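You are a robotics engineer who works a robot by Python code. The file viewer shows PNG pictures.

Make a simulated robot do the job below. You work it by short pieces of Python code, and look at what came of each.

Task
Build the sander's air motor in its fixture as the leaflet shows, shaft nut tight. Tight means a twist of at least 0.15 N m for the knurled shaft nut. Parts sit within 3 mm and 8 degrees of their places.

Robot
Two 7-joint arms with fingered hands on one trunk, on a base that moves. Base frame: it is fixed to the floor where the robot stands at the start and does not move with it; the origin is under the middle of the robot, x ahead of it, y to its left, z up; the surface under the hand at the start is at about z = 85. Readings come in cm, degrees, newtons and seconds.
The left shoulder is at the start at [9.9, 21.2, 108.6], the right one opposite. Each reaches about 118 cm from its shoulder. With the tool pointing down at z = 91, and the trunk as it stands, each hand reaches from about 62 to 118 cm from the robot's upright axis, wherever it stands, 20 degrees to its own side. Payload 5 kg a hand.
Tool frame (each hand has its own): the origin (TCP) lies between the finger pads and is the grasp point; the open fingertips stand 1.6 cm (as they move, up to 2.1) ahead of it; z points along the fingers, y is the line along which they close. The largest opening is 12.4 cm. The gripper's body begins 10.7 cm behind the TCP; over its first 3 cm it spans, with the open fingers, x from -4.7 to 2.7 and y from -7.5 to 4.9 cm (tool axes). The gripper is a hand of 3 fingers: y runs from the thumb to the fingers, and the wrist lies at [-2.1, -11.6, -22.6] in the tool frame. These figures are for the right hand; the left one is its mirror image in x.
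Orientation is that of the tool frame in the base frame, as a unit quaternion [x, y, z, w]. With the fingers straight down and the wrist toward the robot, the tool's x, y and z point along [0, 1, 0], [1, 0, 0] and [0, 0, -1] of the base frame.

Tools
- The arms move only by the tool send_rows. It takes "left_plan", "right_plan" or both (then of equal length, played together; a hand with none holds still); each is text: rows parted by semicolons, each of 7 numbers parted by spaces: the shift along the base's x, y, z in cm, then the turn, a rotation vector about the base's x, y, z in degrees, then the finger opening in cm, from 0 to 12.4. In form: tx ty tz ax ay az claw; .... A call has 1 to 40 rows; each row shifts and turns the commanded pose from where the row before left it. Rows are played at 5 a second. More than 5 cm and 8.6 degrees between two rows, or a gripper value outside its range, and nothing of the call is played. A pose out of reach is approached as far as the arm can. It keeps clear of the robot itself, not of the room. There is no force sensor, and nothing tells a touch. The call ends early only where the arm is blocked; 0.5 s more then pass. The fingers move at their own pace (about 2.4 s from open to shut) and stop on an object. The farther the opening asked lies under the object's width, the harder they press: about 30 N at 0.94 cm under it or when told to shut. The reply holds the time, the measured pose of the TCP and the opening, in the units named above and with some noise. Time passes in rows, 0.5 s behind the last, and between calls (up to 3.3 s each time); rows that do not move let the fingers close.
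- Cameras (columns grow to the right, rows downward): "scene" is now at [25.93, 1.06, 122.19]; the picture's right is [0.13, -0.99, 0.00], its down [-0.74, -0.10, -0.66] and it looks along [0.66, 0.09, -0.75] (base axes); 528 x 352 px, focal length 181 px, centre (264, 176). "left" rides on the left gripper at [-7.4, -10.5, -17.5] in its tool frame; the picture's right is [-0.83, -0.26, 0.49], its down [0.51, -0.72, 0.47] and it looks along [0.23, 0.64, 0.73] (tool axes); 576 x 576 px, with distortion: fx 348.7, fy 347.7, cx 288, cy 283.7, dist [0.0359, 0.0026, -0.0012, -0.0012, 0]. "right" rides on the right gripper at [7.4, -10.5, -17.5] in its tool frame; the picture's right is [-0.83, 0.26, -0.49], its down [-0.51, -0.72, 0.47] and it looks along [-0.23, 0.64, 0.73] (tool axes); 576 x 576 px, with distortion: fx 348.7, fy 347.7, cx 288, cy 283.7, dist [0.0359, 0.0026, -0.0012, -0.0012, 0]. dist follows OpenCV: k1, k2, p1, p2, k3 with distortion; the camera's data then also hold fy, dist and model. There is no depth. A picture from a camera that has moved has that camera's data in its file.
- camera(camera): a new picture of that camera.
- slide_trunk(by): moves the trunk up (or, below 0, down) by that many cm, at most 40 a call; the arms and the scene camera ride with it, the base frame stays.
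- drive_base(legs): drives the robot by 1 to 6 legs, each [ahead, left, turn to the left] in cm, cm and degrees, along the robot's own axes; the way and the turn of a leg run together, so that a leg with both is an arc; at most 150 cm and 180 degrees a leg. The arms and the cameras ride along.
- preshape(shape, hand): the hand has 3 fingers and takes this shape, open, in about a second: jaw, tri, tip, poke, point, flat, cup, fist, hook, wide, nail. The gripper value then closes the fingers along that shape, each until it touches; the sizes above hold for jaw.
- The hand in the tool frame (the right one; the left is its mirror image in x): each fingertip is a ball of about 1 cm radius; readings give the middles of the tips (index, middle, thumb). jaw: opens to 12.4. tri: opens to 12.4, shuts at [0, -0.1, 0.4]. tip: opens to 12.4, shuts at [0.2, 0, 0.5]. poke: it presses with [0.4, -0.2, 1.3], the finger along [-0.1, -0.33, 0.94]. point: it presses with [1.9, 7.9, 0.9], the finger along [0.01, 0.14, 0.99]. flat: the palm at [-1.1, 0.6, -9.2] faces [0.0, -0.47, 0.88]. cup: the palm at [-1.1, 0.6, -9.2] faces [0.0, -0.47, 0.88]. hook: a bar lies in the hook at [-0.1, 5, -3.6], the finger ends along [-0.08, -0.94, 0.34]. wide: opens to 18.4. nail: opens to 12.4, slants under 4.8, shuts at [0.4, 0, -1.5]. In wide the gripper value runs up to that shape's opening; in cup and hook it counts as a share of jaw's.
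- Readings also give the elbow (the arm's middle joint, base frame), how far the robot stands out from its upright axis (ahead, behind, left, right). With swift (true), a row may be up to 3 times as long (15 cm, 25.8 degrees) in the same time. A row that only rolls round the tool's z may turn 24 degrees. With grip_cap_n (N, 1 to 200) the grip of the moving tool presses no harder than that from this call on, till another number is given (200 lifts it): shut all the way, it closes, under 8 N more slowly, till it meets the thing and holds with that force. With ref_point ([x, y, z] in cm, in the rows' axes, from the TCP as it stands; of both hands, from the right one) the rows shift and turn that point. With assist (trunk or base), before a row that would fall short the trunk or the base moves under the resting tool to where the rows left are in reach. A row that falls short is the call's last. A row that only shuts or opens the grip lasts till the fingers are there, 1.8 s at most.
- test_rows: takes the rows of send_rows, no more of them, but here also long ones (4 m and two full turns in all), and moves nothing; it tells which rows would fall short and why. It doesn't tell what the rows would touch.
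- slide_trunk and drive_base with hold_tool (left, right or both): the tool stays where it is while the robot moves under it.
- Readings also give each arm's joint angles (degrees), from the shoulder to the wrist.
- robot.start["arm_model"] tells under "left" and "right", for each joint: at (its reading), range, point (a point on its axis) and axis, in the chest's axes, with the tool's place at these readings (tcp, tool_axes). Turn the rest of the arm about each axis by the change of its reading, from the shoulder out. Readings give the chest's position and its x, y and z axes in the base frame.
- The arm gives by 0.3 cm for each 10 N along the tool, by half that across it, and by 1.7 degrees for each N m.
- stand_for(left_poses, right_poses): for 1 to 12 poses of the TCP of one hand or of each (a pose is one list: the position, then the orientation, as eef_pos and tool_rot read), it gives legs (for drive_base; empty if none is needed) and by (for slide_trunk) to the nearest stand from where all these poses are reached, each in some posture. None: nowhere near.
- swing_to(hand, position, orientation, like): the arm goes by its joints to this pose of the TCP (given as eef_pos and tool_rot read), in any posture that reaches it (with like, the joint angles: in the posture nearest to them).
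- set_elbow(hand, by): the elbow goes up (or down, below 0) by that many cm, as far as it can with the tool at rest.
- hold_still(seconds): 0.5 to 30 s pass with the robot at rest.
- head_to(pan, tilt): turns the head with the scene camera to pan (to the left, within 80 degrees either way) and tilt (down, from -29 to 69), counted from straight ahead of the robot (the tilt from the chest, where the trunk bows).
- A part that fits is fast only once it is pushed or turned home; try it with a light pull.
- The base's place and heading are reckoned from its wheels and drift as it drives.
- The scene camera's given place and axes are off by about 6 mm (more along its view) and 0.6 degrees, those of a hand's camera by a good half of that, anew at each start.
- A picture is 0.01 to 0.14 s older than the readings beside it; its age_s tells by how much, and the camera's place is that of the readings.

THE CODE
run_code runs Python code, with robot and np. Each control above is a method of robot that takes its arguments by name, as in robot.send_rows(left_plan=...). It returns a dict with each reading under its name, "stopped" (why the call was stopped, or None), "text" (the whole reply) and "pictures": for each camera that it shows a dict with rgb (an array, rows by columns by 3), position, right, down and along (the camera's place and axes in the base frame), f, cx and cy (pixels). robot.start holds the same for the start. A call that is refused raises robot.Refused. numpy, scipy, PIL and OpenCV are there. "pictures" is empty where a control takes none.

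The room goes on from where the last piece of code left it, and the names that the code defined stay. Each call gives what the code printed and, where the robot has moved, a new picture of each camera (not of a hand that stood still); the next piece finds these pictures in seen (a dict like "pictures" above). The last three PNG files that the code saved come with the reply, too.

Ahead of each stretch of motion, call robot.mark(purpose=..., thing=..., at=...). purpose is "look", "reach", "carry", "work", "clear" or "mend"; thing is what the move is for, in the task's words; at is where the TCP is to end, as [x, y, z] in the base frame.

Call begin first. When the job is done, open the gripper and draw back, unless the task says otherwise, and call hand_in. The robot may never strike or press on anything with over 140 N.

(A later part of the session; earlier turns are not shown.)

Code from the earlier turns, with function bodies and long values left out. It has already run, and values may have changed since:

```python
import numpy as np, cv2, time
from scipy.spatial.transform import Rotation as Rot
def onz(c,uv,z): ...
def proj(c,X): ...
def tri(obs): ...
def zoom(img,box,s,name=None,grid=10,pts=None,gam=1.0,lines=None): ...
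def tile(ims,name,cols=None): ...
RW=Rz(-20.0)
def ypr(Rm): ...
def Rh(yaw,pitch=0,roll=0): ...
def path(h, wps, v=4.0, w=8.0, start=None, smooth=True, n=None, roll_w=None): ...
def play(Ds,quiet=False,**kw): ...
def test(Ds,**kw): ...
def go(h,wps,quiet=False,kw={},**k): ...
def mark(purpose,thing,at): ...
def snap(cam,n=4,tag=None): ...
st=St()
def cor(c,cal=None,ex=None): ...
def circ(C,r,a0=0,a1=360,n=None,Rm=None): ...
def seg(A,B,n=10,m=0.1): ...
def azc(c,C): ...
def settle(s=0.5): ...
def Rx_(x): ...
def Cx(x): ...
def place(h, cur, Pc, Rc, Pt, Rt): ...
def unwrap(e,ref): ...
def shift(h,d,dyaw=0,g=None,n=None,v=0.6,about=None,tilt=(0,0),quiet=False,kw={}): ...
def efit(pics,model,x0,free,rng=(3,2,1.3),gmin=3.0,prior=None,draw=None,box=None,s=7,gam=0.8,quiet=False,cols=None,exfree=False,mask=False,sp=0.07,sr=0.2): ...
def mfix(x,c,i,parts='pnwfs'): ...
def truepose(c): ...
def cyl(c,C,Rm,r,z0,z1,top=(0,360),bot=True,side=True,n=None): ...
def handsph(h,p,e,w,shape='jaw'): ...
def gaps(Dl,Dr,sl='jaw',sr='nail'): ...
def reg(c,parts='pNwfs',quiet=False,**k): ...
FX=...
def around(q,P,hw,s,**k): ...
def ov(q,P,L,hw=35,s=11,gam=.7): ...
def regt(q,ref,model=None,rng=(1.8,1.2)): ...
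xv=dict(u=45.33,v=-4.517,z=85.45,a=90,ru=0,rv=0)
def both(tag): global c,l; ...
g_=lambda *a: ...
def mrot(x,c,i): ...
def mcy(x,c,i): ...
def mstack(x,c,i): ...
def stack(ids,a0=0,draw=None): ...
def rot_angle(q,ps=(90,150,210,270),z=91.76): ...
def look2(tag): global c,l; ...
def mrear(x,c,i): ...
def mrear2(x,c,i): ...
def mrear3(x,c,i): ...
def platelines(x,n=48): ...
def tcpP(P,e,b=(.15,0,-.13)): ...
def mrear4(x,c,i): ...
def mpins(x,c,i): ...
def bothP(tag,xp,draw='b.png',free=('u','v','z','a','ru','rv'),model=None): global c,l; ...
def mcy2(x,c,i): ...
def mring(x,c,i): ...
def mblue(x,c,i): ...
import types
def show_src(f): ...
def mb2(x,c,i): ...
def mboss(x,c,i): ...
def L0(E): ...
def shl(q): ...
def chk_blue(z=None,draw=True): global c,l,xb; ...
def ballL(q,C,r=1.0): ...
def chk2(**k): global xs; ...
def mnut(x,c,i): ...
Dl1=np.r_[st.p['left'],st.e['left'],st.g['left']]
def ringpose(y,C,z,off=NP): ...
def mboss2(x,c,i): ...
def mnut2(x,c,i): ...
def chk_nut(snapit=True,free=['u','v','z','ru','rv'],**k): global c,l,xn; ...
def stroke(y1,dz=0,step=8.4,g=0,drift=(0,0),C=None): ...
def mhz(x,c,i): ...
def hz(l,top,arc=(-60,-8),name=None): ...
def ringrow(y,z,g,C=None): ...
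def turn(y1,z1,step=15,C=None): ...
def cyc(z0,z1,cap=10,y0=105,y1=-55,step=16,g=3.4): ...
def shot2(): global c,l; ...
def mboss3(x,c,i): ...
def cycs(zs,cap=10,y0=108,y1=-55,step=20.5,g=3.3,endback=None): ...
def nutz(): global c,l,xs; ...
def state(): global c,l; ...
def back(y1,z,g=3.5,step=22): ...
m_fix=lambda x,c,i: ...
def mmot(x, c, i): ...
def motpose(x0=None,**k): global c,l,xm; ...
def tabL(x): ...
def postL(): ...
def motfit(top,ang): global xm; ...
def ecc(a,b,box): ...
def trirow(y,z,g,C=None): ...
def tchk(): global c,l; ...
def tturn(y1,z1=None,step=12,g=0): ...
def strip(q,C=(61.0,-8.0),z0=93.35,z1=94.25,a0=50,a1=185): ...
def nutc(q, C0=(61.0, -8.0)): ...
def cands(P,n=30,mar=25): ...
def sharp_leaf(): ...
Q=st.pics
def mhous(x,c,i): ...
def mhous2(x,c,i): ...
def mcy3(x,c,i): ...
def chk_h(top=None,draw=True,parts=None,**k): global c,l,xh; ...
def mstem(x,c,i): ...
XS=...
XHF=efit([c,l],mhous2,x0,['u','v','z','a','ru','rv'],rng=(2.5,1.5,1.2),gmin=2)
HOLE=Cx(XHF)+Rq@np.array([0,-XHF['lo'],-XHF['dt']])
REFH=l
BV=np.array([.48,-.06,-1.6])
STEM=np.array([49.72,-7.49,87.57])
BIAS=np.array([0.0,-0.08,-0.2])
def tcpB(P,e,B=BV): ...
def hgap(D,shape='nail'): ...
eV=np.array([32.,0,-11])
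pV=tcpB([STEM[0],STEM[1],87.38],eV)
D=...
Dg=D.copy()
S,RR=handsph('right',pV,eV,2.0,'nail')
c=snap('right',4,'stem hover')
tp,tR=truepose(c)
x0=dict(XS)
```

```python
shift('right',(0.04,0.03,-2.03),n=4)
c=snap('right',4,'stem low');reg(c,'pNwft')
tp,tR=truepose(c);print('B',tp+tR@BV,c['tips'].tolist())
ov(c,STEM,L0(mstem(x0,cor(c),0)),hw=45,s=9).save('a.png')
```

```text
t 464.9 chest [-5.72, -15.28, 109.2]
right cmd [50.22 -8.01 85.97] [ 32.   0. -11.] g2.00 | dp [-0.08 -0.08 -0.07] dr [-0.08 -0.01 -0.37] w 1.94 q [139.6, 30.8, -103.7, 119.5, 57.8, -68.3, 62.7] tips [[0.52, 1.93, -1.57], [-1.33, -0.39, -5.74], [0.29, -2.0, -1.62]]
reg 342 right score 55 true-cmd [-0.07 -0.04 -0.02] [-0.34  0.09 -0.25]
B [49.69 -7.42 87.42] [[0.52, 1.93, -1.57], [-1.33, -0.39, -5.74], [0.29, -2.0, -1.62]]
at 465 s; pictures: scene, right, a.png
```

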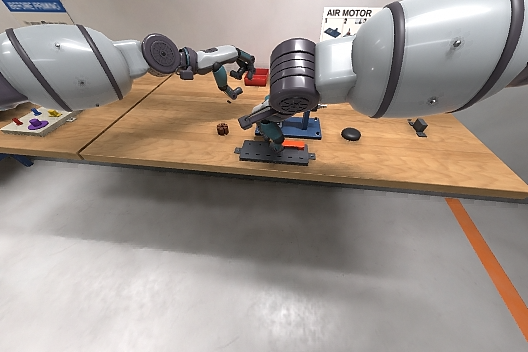

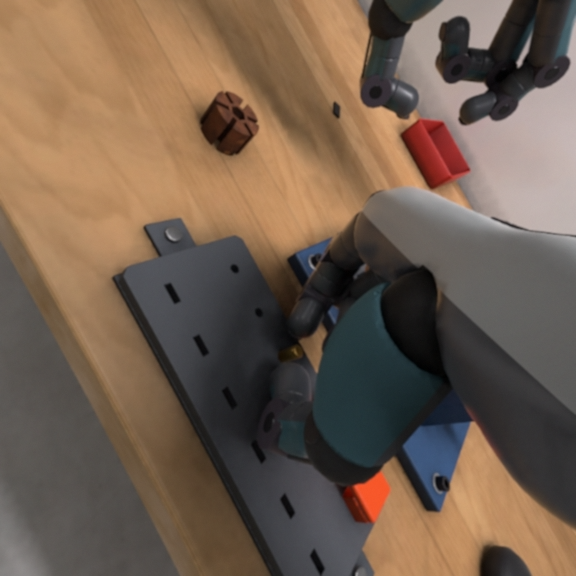

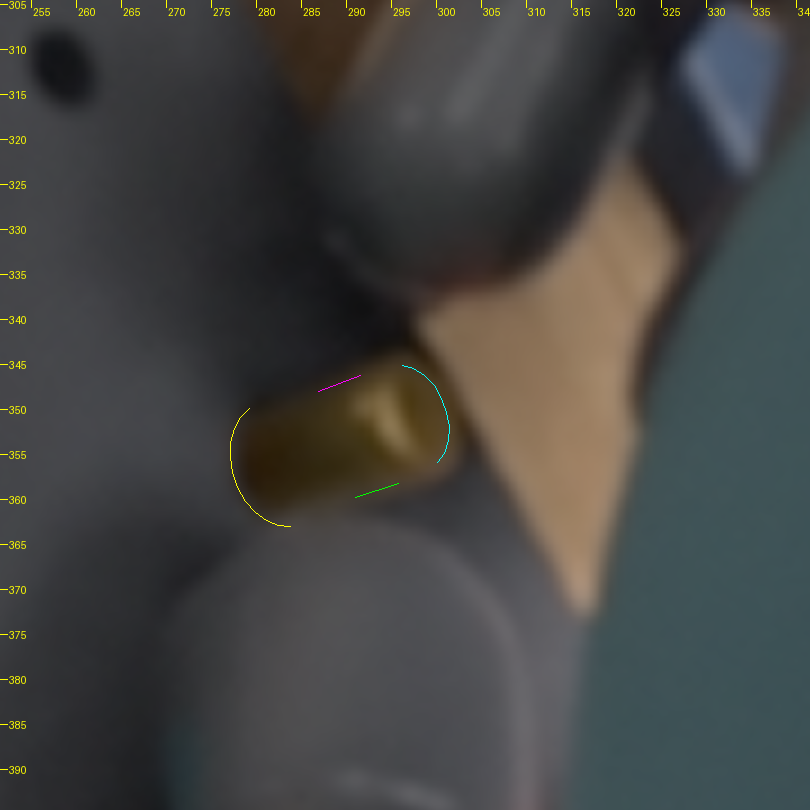

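```python
p=st.p['right']+[.03,-.05,0];e=st.e['right'].copy()
play({'right':np.array([np.r_[st.p['right'],e,2.0],np.r_[p,e,2.0],np.r_[p,e,0]])},grip_cap_n=5)
c2=snap('right',4,'stem shut');print(c2['tips'].tolist())
tile([zoom(q,(250,310,340,400),9,gam=.6) for q in (c,c2)],'a.png')
```

```text
t 466.6 chest [-5.72, -15.29, 109.2]
right cmd [50.25 -8.06 85.97] [ 32.   0. -11.] g0.00 | dp [-0.17 -0.07 -0.03] dr [-0.01  0.08 -0.37] w 0.4 q [139.5, 30.9, -103.7, 119.5, 57.8, -68.3, 62.7] tips [[0.68, 1.08, -1.51], [-1.35, -0.55, -6.3], [0.29, -1.27, -1.74]]
[[0.68, 1.08, -1.51], [-1.35, -0.55, -6.3], [0.29, -1.27, -1.74]]
at 467 s; pictures: scene, right, a.png
```

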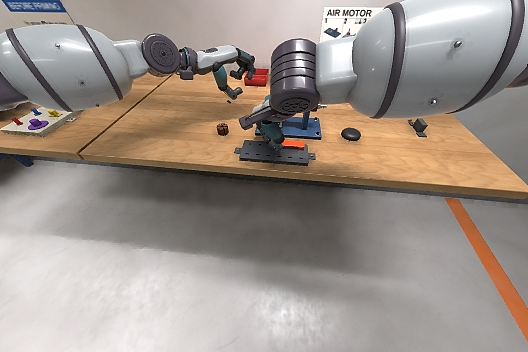

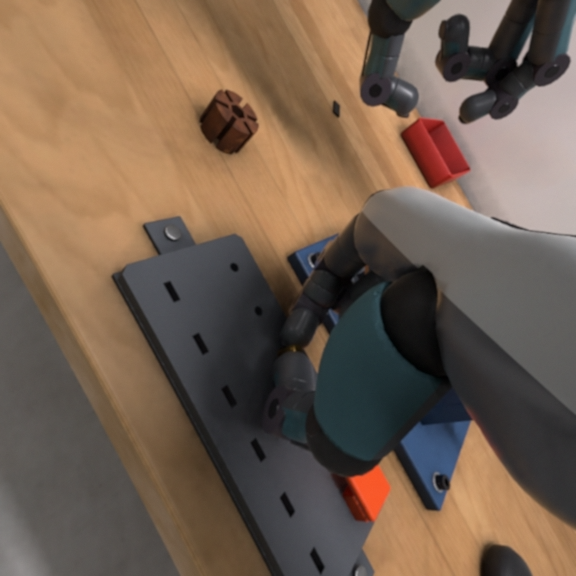

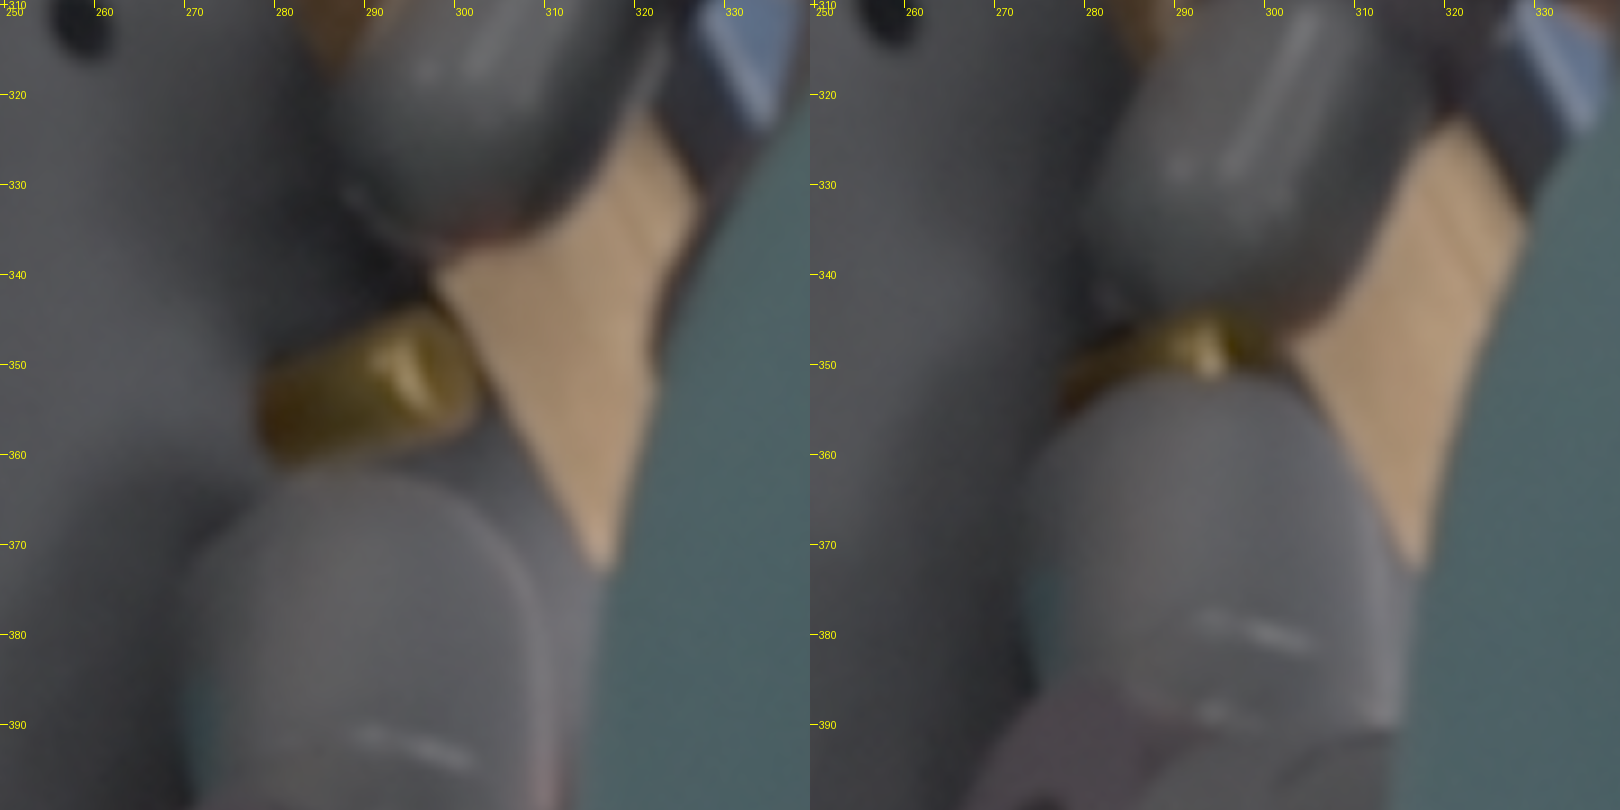

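```python
mark('carry','valve stem',(61.6,-14.8,94.8))
go('right',[(p+[0,0,2.4],e,0)],n=4,smooth=False)
c=snap('right',4,'stem lifted');reg(c,'pNwft');print(c['tips'].tolist())
tile([zoom(q,(240,310,340,410),8,gam=.6) for q in (c2,c)],'a.png')
```

```text
t 468.1 chest [-5.79, -15.4, 109.68]
right cmd [50.25 -8.06 88.37] [ 32.   0. -11.] g0.00 | dp [-0.21 -0.08 -0.14] dr [-0.08 -0.01 -0.37] w 0.4 q [140.2, 31.0, -102.6, 119.3, 59.7, -68.9, 61.6] tips [[0.58, 1.04, -1.46], [-1.35, -0.42, -6.41], [0.3, -1.37, -1.75]]
reg 344 right score 70 true-cmd [-0.19 -0.06 -0.09] [-0.38  0.03 -0.27]
[[0.58, 1.04, -1.46], [-1.35, -0.42, -6.41], [0.3, -1.37, -1.75]]
at 468 s; pictures: scene, right, a.png
```

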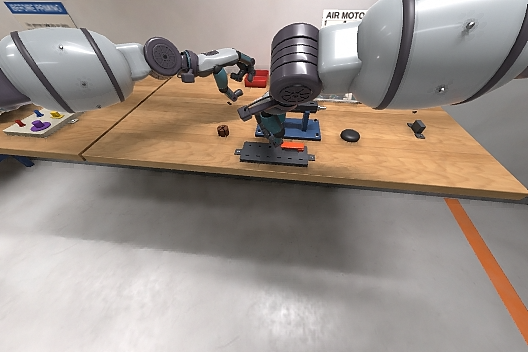

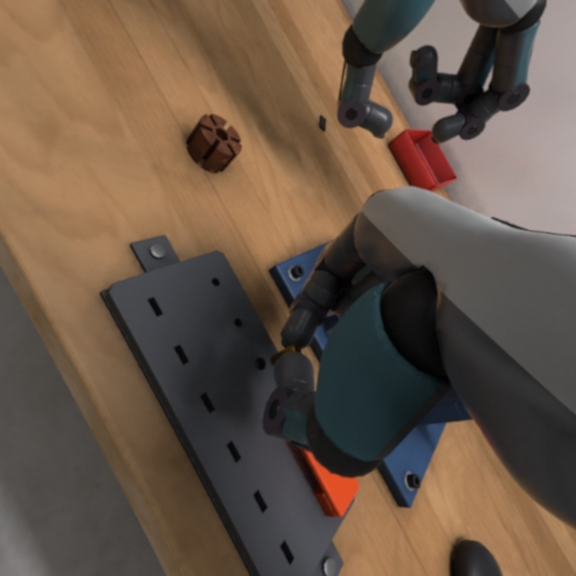

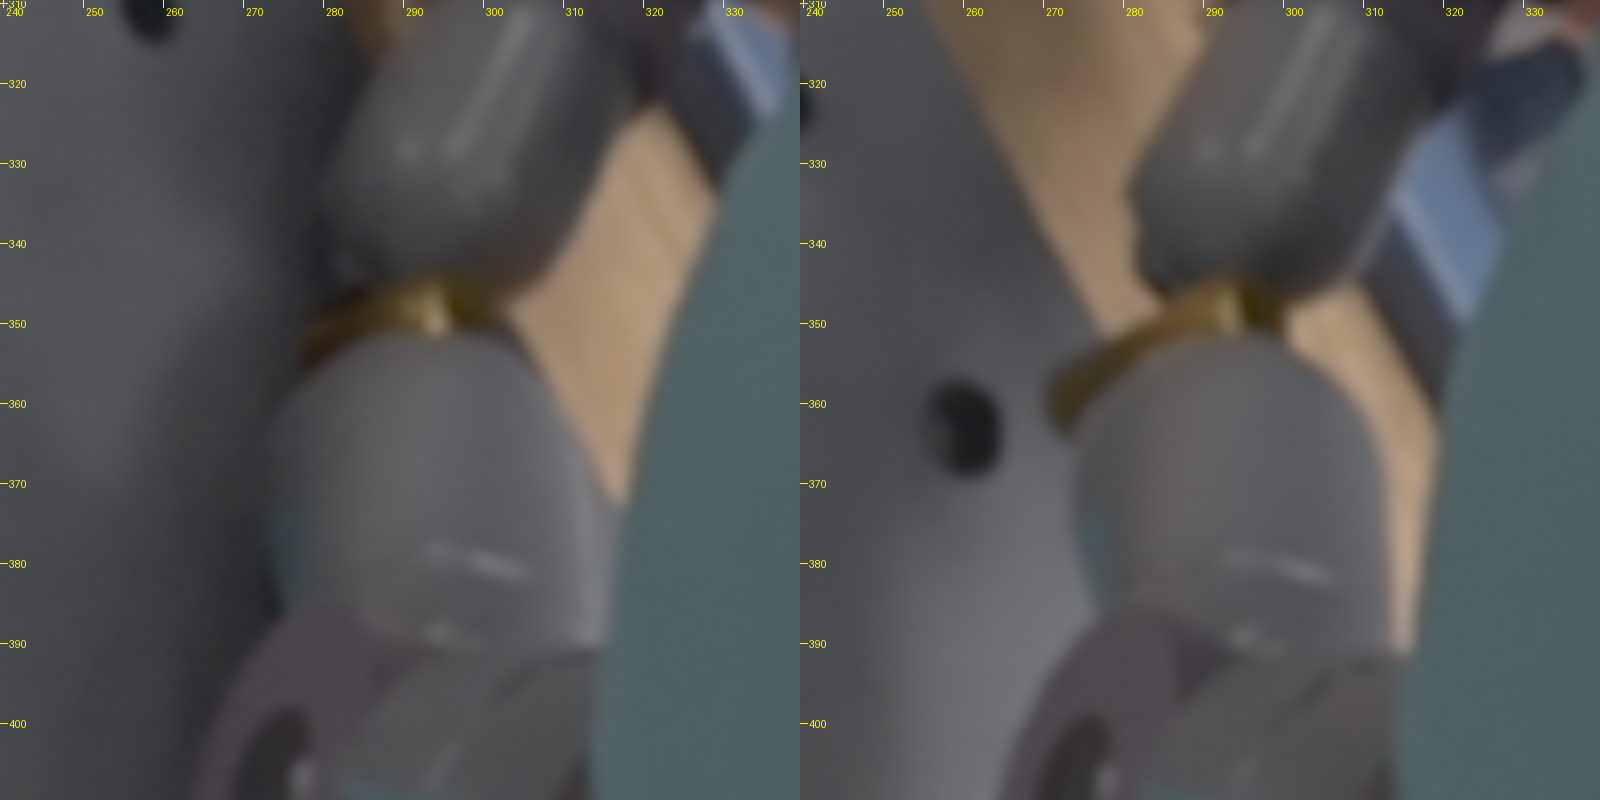

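```python
eV2=np.array([26.,-5,-11]);BV2=np.array([.47,-.13,-1.6])
pV2=tcpB([HOLE[0],HOLE[1],97.5],eV2,BV2);print(pV2)
p=st.p['right']
D=path('right',[(p+[-.3,-.8,5],(31,-1,-11),0),((53.5,-11.5,96.6),(29,-3,-11),0),(pV2+[-1.5,.3,.6],(26.5,-4.6,-11),0),(pV2,eV2,0)],v=2.4)
print(hgap(D),gaps(np.tile(Dl1,(len(D),1)),D,'nail','nail'));print(test({'right':D}))
play({'right':D})
def mreg(x,c,i):
    # housing as seated: the registration model for both hand cameras
    y=dict(XHF);y['az']=[azc(c,Cx(XHF))]
    y['parts']=[dict(t=(-180,180),i=(-180,180),h=(4.5,12),o=1,e=1,q=1)] if c['cam']=='left' else [dict(t=(-180,180),i=(-180,180),b=(-80,80),h=(4.0,12),o=1,e=1,q=1)]
    return mhous(y,c,0)+mfix(FX,c,i,'pwf')
c=snap('right',4,'stem over');l=snap('left',4,'stem over')
P=np.array([61.08,-14.2,95.3])
tile([around(c,P,60,7,gam=.6),around(l,P,60,7,gam=.6)],'a.png')
```

```text
[ 61.65 -14.71  96.24]
[2.7, 2.7, 3.1, 3.9, 3.6, 4.0, 3.4, 2.6, 2.5, 2.4, 2.2] [11.6, 11.4, 11.4, 11.6, 12.9, 14.1, 13.2, 12.3, 11.7, 11.3, 11.0]
every row is in reach
right fingertips at the last pose, as now bent (base frame): [[63.0, 8.5, 97.4], [62.3, 6.5, 102.5], [61.4, 6.6, 97.6]]
t 470.5 chest [-5.75, -15.41, 109.57]
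right cmd [ 61.65 -14.71  96.24] [ 26.  -5. -11.] g0.00 | dp [-0.03 -0.04 -0.29] dr [-0.34  0.32 -0.35] w 0.4 q [143.5, 35.7, -100.6, 107.6, 64.0, -64.9, 51.6] tips [[0.58, 1.04, -1.46], [-1.35, -0.42, -6.41], [0.3, -1.37, -1.75]]
at 471 s; pictures: scene, right, a.png
```

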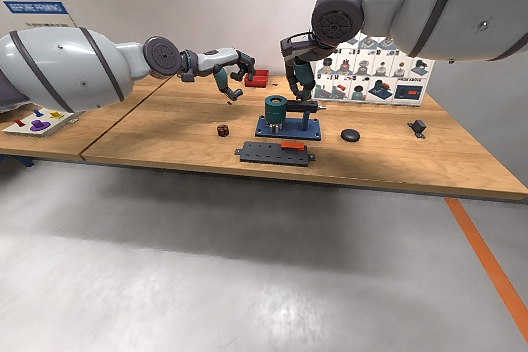

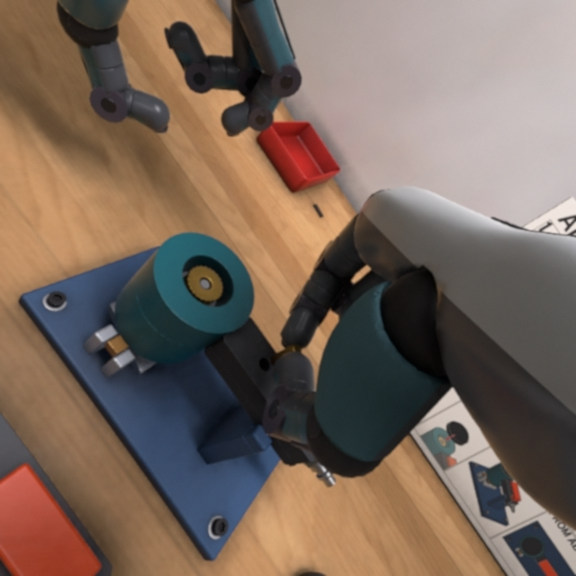

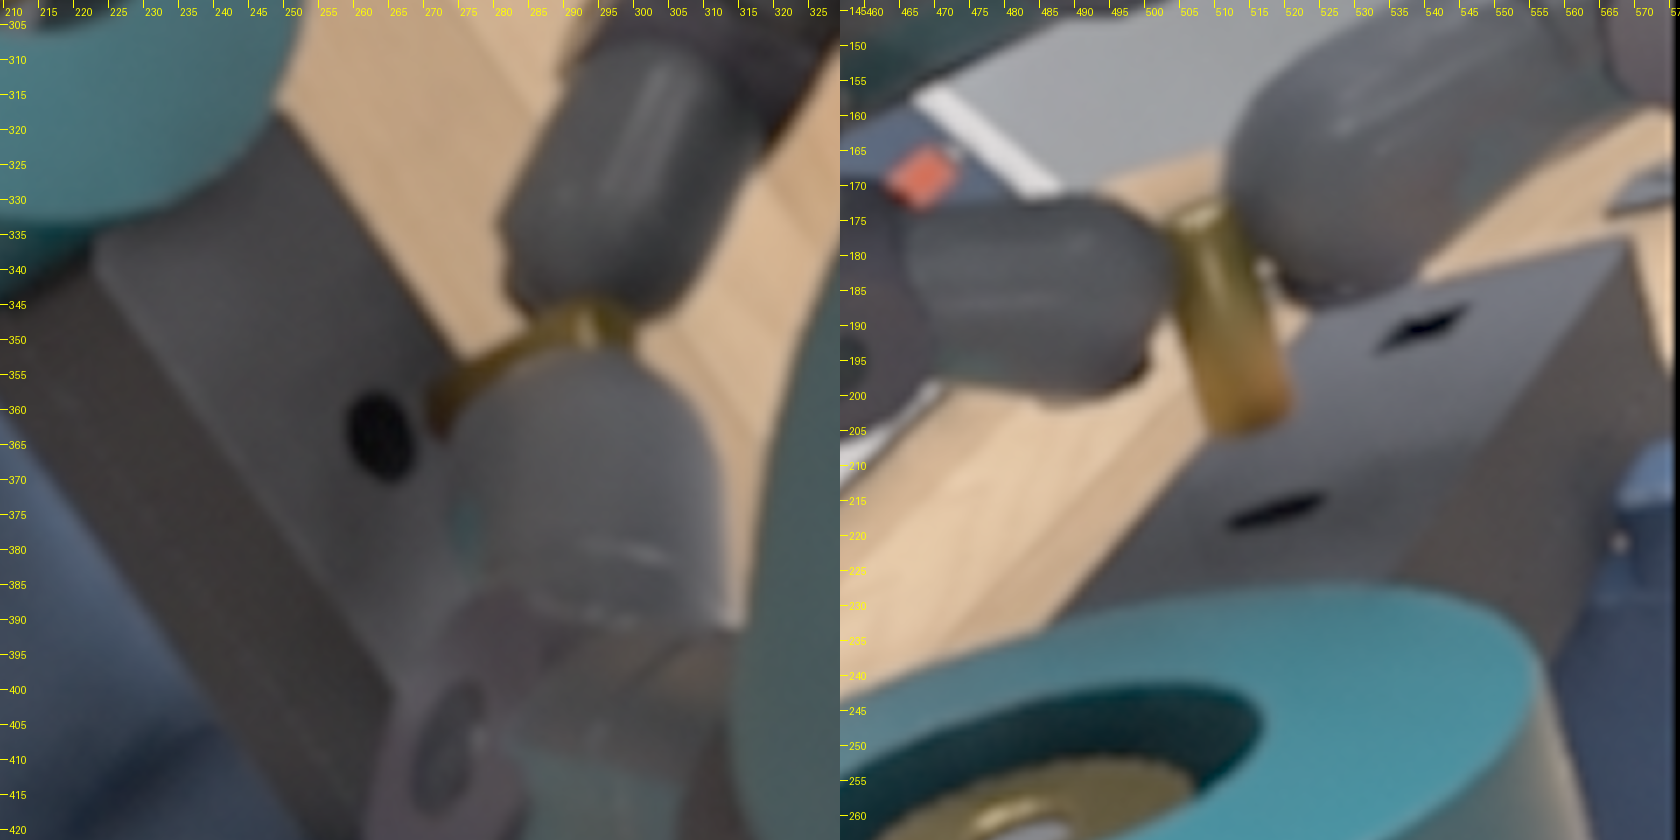

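```python
def mregL(x,c,i):
    y=dict(XHF);y['az']=[azc(c,Cx(XHF))]
    y['parts']=[dict(t=(-180,180),i=(-180,180),h=(4.5,7.5))] if c['cam']=='left' else [dict(t=(-180,180),i=(-180,180),b=(-70,40),h=(3.8,5.4))]
    return mhous(y,c,0)+mfix(FX,c,i,'pwf')
def regh(q,model=mregL):
    q['ex']=np.zeros(6)
    if q['cam']=='left': regt(q,REFH,model)
    else:
        efit([q],model,{},[],exfree=True,mask=True,rng=(5,3,2,1.3),sp=.12,quiet=True)
        a,b=truepose(q);print(q['id'],'right true-cmd',a-q['cp'],ypr(b)-ypr(Rh(*q['ce'])))
def mhole(x,c,i): return [circ(Cx(x),x['r'],n=16)]
def mstem2(x,c,i):
    C=Cx(x);Rm=Rx_(x);az=x['az'][i];n=Rm[:,2];r=x['r'];L=x['L']
    if c['cam']=='left':
        E=cyl(c,C,Rm,r,x.get('z0',.2),1.0,top=None,bot=None,side=True)
        if x.get('end',1): E+=[circ(C+n*.03,r-.03,az-70,az+70,10,Rm)]
        E+=[circ(C+n*(L-.02),r-.06,az+130,az+230,6,Rm)]
    else:
        S=cyl(c,C,Rm,r,x.get('z0',.2),1.4,top=None,bot=None,side=True)
        k=int(np.argmin([proj(c,s[0])[:,1].mean() for s in S]));E=[S[k]]
        if x.get('end',1): E+=[circ(C+n*.04,r-.02,az-80,az+0,8,Rm)]
        E+=[circ(C+n*(L-.04),r-.03,az+180,az+260,6,Rm)]
    return E
def chk_stem(P0,hole=True,**k):
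    global xv,xo
    regh(c);regh(l)
    if hole: xo=efit([c,l],mhole,dict(u=HOLE[0],v=HOLE[1],z=HOLE[2],r=.39),['u','v','z','r'],rng=(2,1.2),gmin=2)
    x0=dict(xv);x0.update(u=P0[0],v=P0[1],z=P0[2],az=[azc(cor(q),P0) for q in (c,l)]);x0.update(k)
    xv=efit([c,l],mstem2,x0,['u','v','z','ru','rv'],rng=(2.5,1.5,1.0),gmin=2)
    P=Cx(xv)+[0,0,.3]
    tile([ov(q,P,L0(mstem2(xv,cor(q),i))+L0(mhole(xo,cor(q),i)),hw=32,s=13,gam=.6) for i,q in enumerate((c,l))],'a.png')
regh(c);regh(l)
Bt=tri([(cor(c),(274.7,360.7)),(cor(l),(515,203.5))]);Tp=tri([(cor(c),(296,350.5)),(cor(l),(508,173.8))]);print(Bt,Tp,np.linalg.norm(Bt[0]-Tp[0]))
xv=dict(a=0,ru=0,rv=0,r=.35,L=2.2)
chk_stem(Bt[0])
```

```text
345 right true-cmd [-0.09 -0.15 -0.3 ] [-0.21  0.34 -0.03]
346 left true-cmd [ 0.21 -0.03  0.  ] [-0.05 -0.36  0.04] trk med 0.49
(array([ 61.12, -14.3 ,  95.47]), [0.0, 0.0]) (array([ 61.  , -14.24,  97.55]), [0.02, 0.02]) 2.0779229226667164
345 right true-cmd [-0.09 -0.15 -0.3 ] [-0.21  0.34 -0.03]
346 left true-cmd [ 0.21 -0.03  0.  ] [-0.05 -0.36  0.04] trk med 0.49
u=61.081(0.01) v=-14.187(0.01) z=94.553(0.01) r=0.400(0.01) | n [(16, 16), (16, 16)] med 0.1 
u=61.122(0.01) v=-14.252(0.01) z=95.443(0.01) ru=-0.515(0.93) rv=-3.107(0.95) | n [(18, 18), (22, 22)] med 0.13
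at 471 s; pictures: a.png
```

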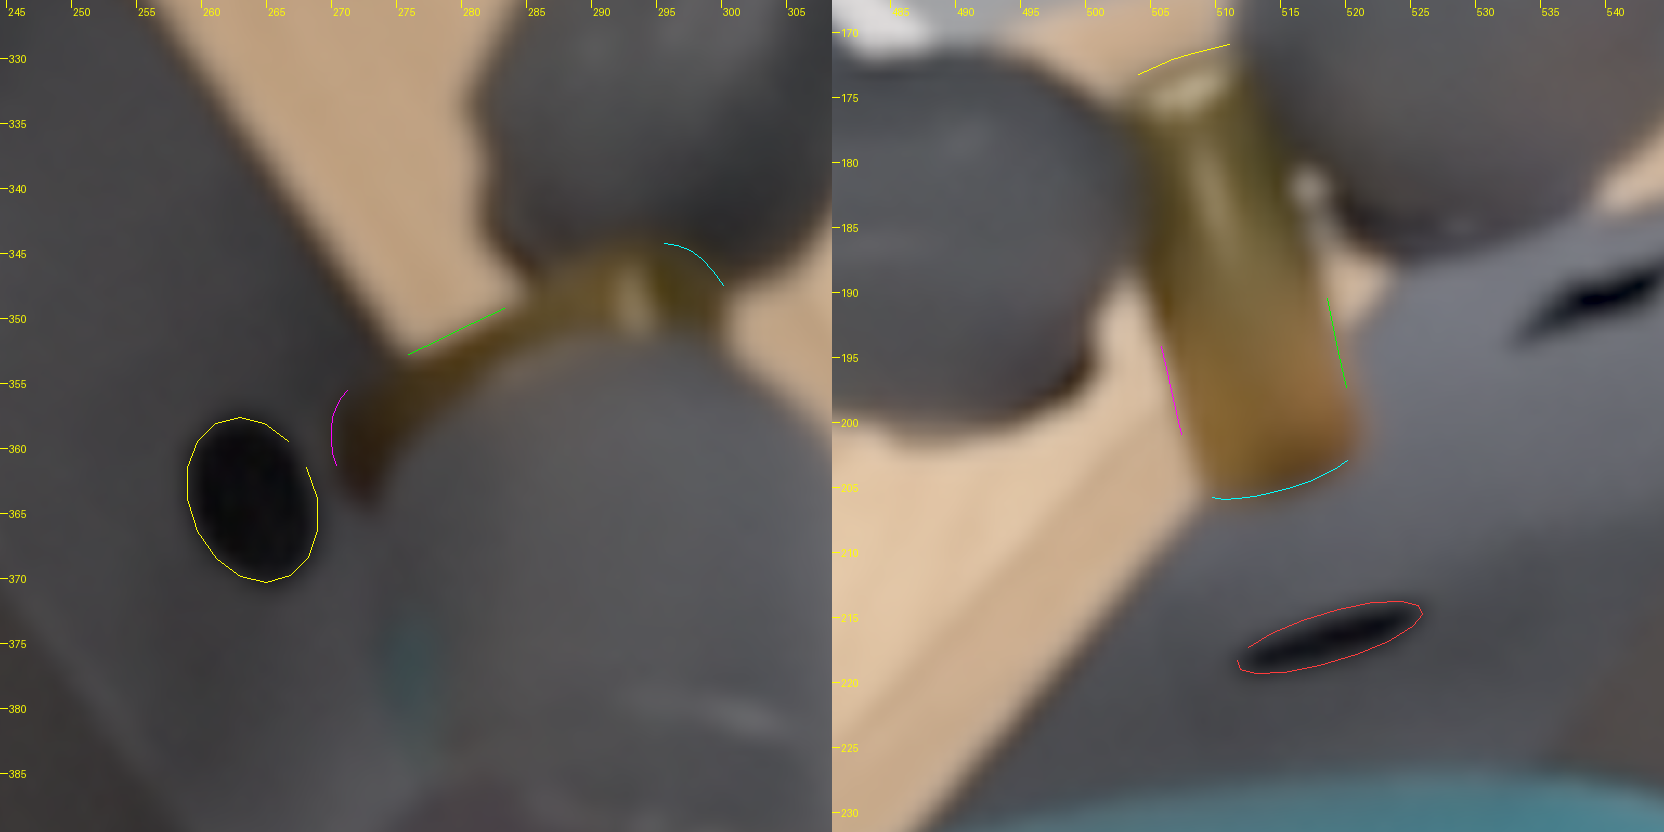

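```python
Pt=Cx(xo)+[0,0,.2]
p,e=place('right',truepose(c),Cx(xv),Rx_(xv),Pt,np.eye(3));e=unwrap(e,26);print(p,e)
go('right',[(p,e,0)],n=3)
c=snap('right',4,'stem low');l=snap('left',4,'stem low')
chk_stem(Pt,hole=False,ru=0,rv=0)
```

```text
[ 61.63 -14.65  95.52] [25.88 -2.43 -9.17]
t 471.5 chest [-5.75, -15.39, 109.57]
right cmd [ 61.63 -14.65  95.52] [25.88 -2.43 -9.17] g0.00 | dp [ 0.09 -0.02 -0.15] dr [ 0.07 -0.21 -0.36] w 0.4 q [142.8, 35.5, -100.1, 106.1, 66.9, -64.7, 50.0] tips [[0.58, 1.04, -1.46], [-1.35, -0.42, -6.41], [0.3, -1.37, -1.75]]
347 right true-cmd [-0.09 -0.16 -0.2 ] [-0.24 -0.24 -0.06]
348 left true-cmd [ 0.2  -0.01 -0.01] [-0.04 -0.36  0.01] trk med 0.57
u=60.900(0.02) v=-14.039(0.02) z=94.684(0.02) ru=6.937(1.35) rv=12.107(1.93) | n [(14, 18), (19, 22)] med 0.27
at 471 s; pictures: scene, right, a.png
```

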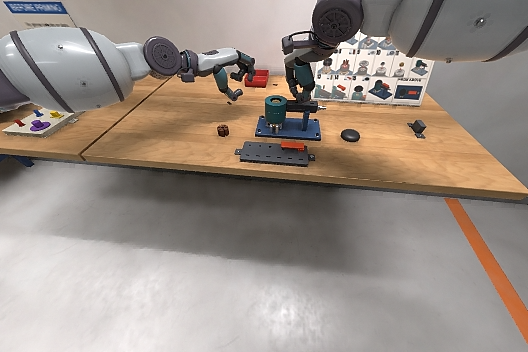

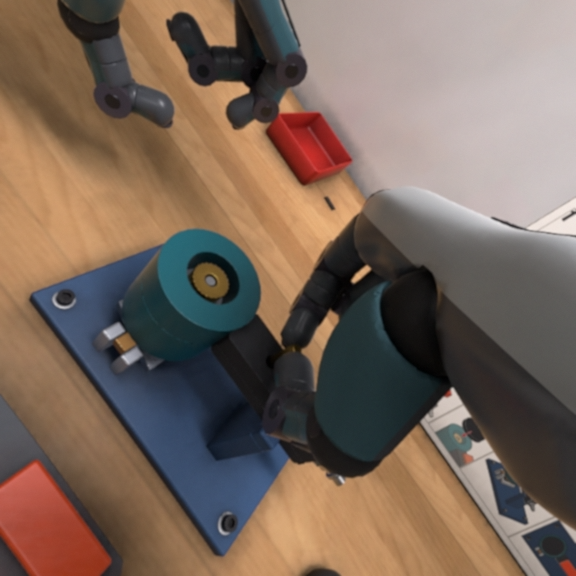

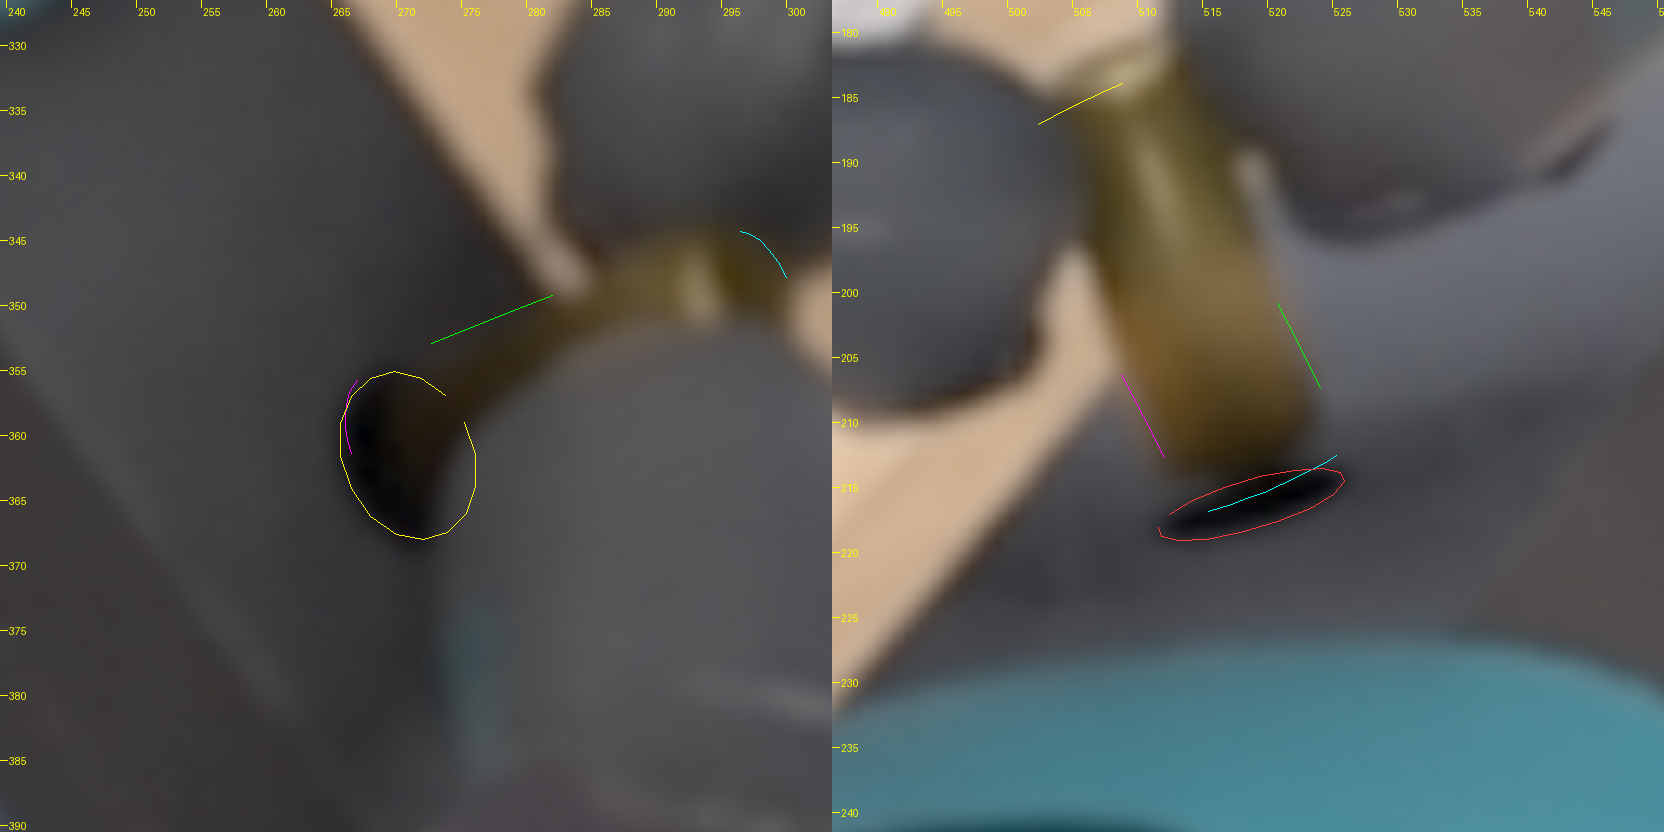

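```python
tp0,tR0=truepose(Q[345])
S0=np.array([61.122,-14.252,95.443]);R0=Rx_(dict(a=0,ru=-.515,rv=-3.107))
SIN=(tR0.T@(S0-tp0),tR0.T@R0)
def stem_now(c):
    tp,tR=truepose(c);P=tp+tR@SIN[0];n=(tR@SIN[1])[:,2]
    return dict(xv,u=P[0],v=P[1],z=P[2],ru=-np.degrees(np.arcsin(n[1])),rv=np.degrees(np.arcsin(n[0])),a=0,az=[azc(cor(q),P) for q in (c,l)])
xv=stem_now(c);print({k:round(float(xv[k]),2) for k in ('u','v','z','ru','rv')},Cx(xo))
P=Cx(xv)+[0,0,.6]
tile([ov(q,P,L0(mstem2(xv,cor(q),i))+L0(mhole(xo,cor(q),i)),hw=26,s=16,gam=.5) for i,q in enumerate((c,l))],'a.png')
```

```text
{'u': 61.09, 'v': -14.19, 'z': 94.85, 'ru': 0.23, 'rv': -0.54} [ 61.08 -14.19  94.55]
at 471 s; pictures: a.png
```

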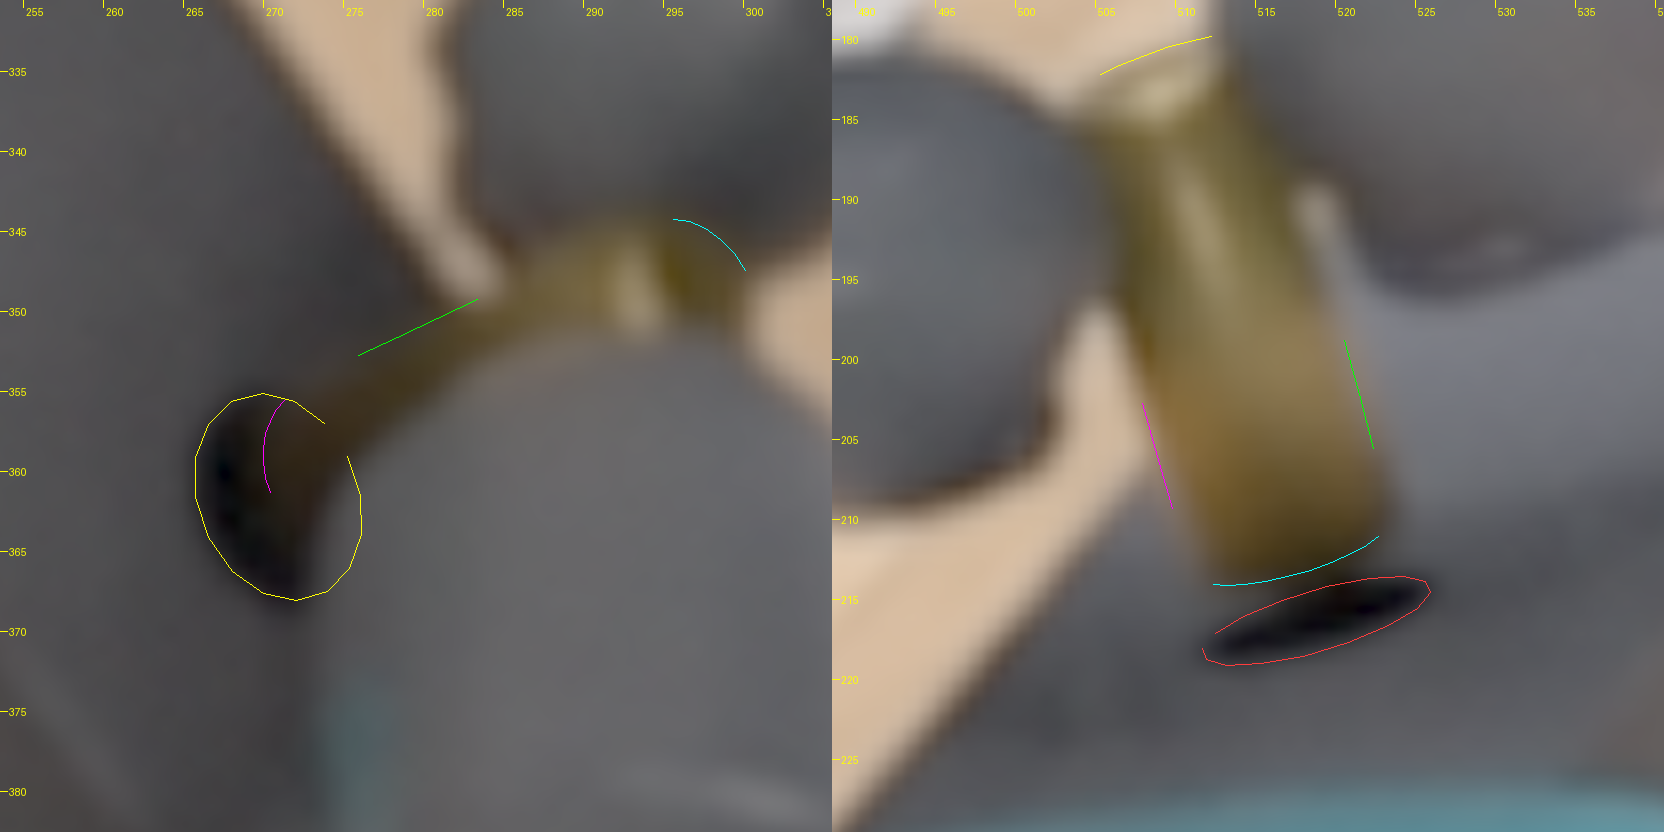

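```python
shift('right',(0,0,-.75),n=4)
def look_stem():
    global c,l,xv
    c=snap('right',4,'stem');l=snap('left',4,'stem');regh(c);regh(l)
    xv=stem_now(c);print({k:round(float(xv[k]),2) for k in ('u','v','z','ru','rv')},c['tips'][[0,2]].tolist())
    P=Cx(xo)+[0,0,.9]
    tile([ov(q,P,L0(mstem2(xv,cor(q),i))+L0(mhole(xo,cor(q),i)),hw=30,s=14,gam=.5) for i,q in enumerate((c,l))],'a.png')
look_stem()
```

```text
t 472.6 chest [-5.76, -15.4, 109.57]
right cmd [ 61.63 -14.65  94.77] [25.88 -2.43 -9.17] g0.00 | dp [-0.1   0.   -0.24] dr [ -59.46 -166.45   11.92] w 0.4 q [142.2, 35.4, -100.2, 105.9, 66.8, -64.6, 49.9] tips [[0.58, 1.04, -1.46], [-1.35, -0.42, -6.41], [0.3, -1.37, -1.75]]
349 right true-cmd [-0.08 -0.12 -0.17] [ 89.5    8.43 187.45]
350 left true-cmd [ 0.21 -0.01 -0.  ] [ 86.6   39.09 154.5 ] trk med 0.63
{'u': 61.09, 'v': -14.15, 'z': 94.13, 'ru': 0.16, 'rv': -0.08} [[0.58, 1.04, -1.46], [0.3, -1.37, -1.75]]
at 473 s; pictures: scene, right, a.png
```

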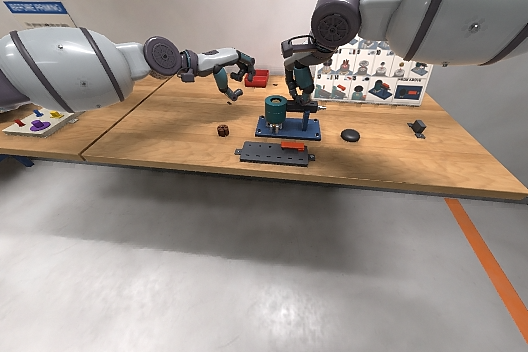

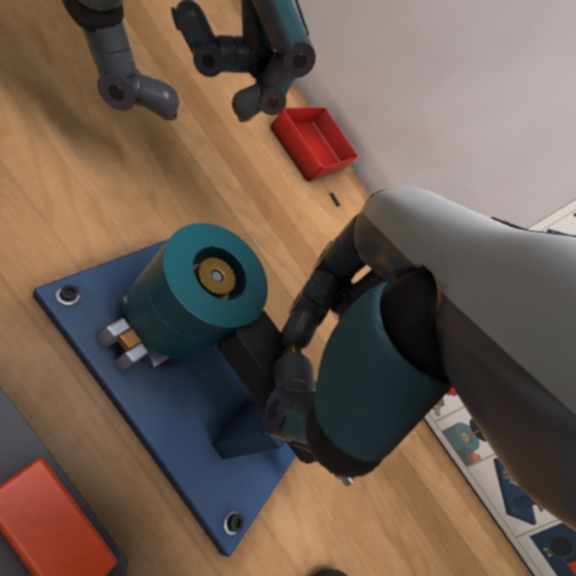

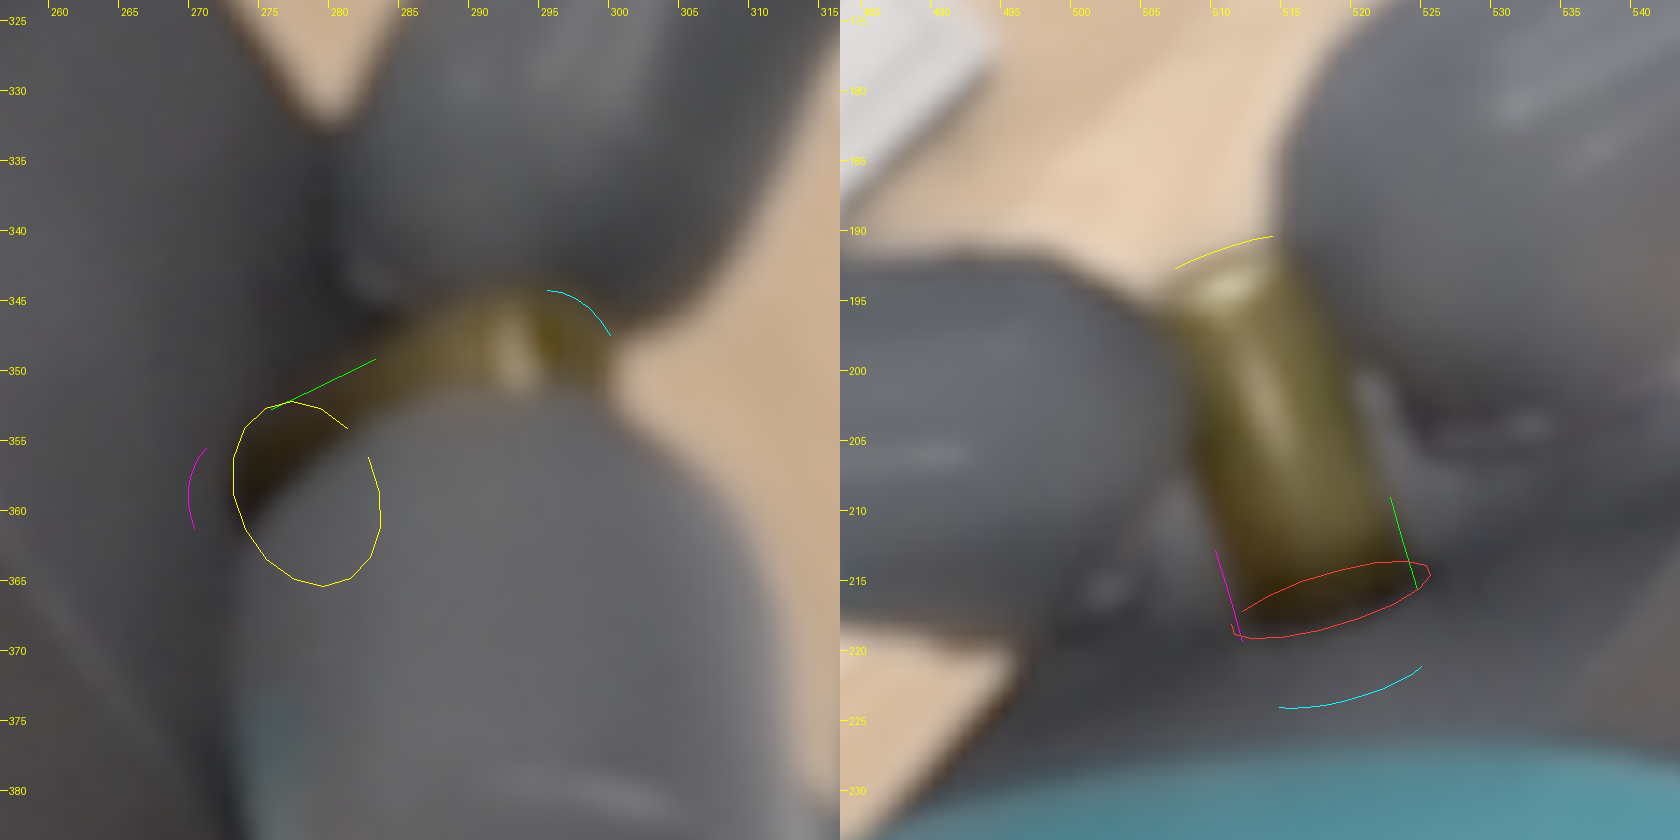

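```python
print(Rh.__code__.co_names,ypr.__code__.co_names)
R0=np.array([[0,1,0],[1,0,0],[0,0,-1.]])
for i in (345,347,349,346,217):
    q=Q[i];print(i,np.round(Rot.from_matrix(q['tR']@Rh(*q['ce']).T).as_rotvec(degrees=True),2))
import builtins
def gnames(code,acc):
    import dis
    for ins in dis.get_instructions(code):
        if ins.opname=='LOAD_GLOBAL': acc.add(ins.argval)
    for k in code.co_consts:
        if isinstance(k,types.CodeType): gnames(k,acc)
    return acc
seen_f=set();todo=[go,play,path,snap,cor,proj,reg,regt,efit,place,shift,test,mark,truepose,gaps,handsph,mfix,tri,onz,zoom,tile,unwrap,settle,circ,cyl,seg];G=set()
while todo:
    f=todo.pop()
    if f in seen_f: continue
    seen_f.add(f)
    for nm in gnames(f.__code__,set()):
        v=globals().get(nm)
        if isinstance(v,types.FunctionType) and v.__module__==go.__module__: todo.append(v)
        elif not hasattr(builtins,nm): G.add(nm)
print({g:type(globals().get(g)).__name__ for g in sorted(G)})
print(RW)
```

```text
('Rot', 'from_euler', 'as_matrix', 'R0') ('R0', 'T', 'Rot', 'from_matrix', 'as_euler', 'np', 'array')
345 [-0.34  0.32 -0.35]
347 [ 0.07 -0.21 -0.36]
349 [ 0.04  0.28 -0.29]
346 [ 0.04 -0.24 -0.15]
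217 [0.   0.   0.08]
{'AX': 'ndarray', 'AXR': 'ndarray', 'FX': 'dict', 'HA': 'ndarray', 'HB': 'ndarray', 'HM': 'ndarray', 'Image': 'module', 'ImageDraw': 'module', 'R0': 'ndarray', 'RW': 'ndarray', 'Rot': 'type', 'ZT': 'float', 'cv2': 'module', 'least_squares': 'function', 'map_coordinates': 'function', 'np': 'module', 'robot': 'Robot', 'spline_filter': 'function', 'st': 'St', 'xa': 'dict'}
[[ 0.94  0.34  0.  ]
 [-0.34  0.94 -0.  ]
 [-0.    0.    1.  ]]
at 473 s; pictures: none, as the robot has not moved
```

```python
p=st.p['right'].copy();e=st.e['right'].copy()
D=np.array([np.r_[p,e,0],np.r_[p+[0,-.02,-.17],e,0],np.r_[p+[0,-.03,-.33],e,0]])
play({'right':D})
mark('clear','valve stem',st.p['right']+[0,0,3])
p=st.p['right'].copy()
play({'right':np.array([np.r_[p,e,0],np.r_[p,e,1.9]])})
c=snap('right',4,'stem free');l=snap('left',4,'stem free');regh(c);regh(l)
P=Cx(xo)+[0,0,.6]
tile([around(q,P,34,12,gam=.5) for q in (c,l)],'a.png')
```

```text
t 473.3 chest [-5.77, -15.41, 109.57]
right cmd [ 61.63 -14.68  94.44] [25.88 -2.43 -9.17] g0.00 | dp [-0.09  0.05 -0.17] dr [ 0.04  0.28 -0.29] w 0.4 q [141.9, 35.4, -100.2, 106.0, 66.4, -64.5, 50.1] tips [[0.58, 1.04, -1.46], [-1.35, -0.42, -6.41], [0.3, -1.37, -1.75]]
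t 474.9 chest [-5.77, -15.4, 109.57]
right cmd [ 61.63 -14.68  94.44] [25.88 -2.43 -9.17] g1.90 | dp [-0.09  0.05 -0.16] dr [ 0.04  0.28 -0.29] w 1.88 q [141.9, 35.4, -100.2, 106.0, 66.4, -64.5, 50.1] tips [[0.53, 1.98, -1.41], [-1.23, -0.4, -5.68], [0.24, -1.94, -1.76]]
351 right true-cmd [-0.1  -0.11 -0.19] [-0.27  0.21  0.1 ]
352 left true-cmd [ 0.19 -0.02  0.01] [-0.09 -0.34  0.03] trk med 0.85
at 475 s; pictures: scene, right, a.png
```

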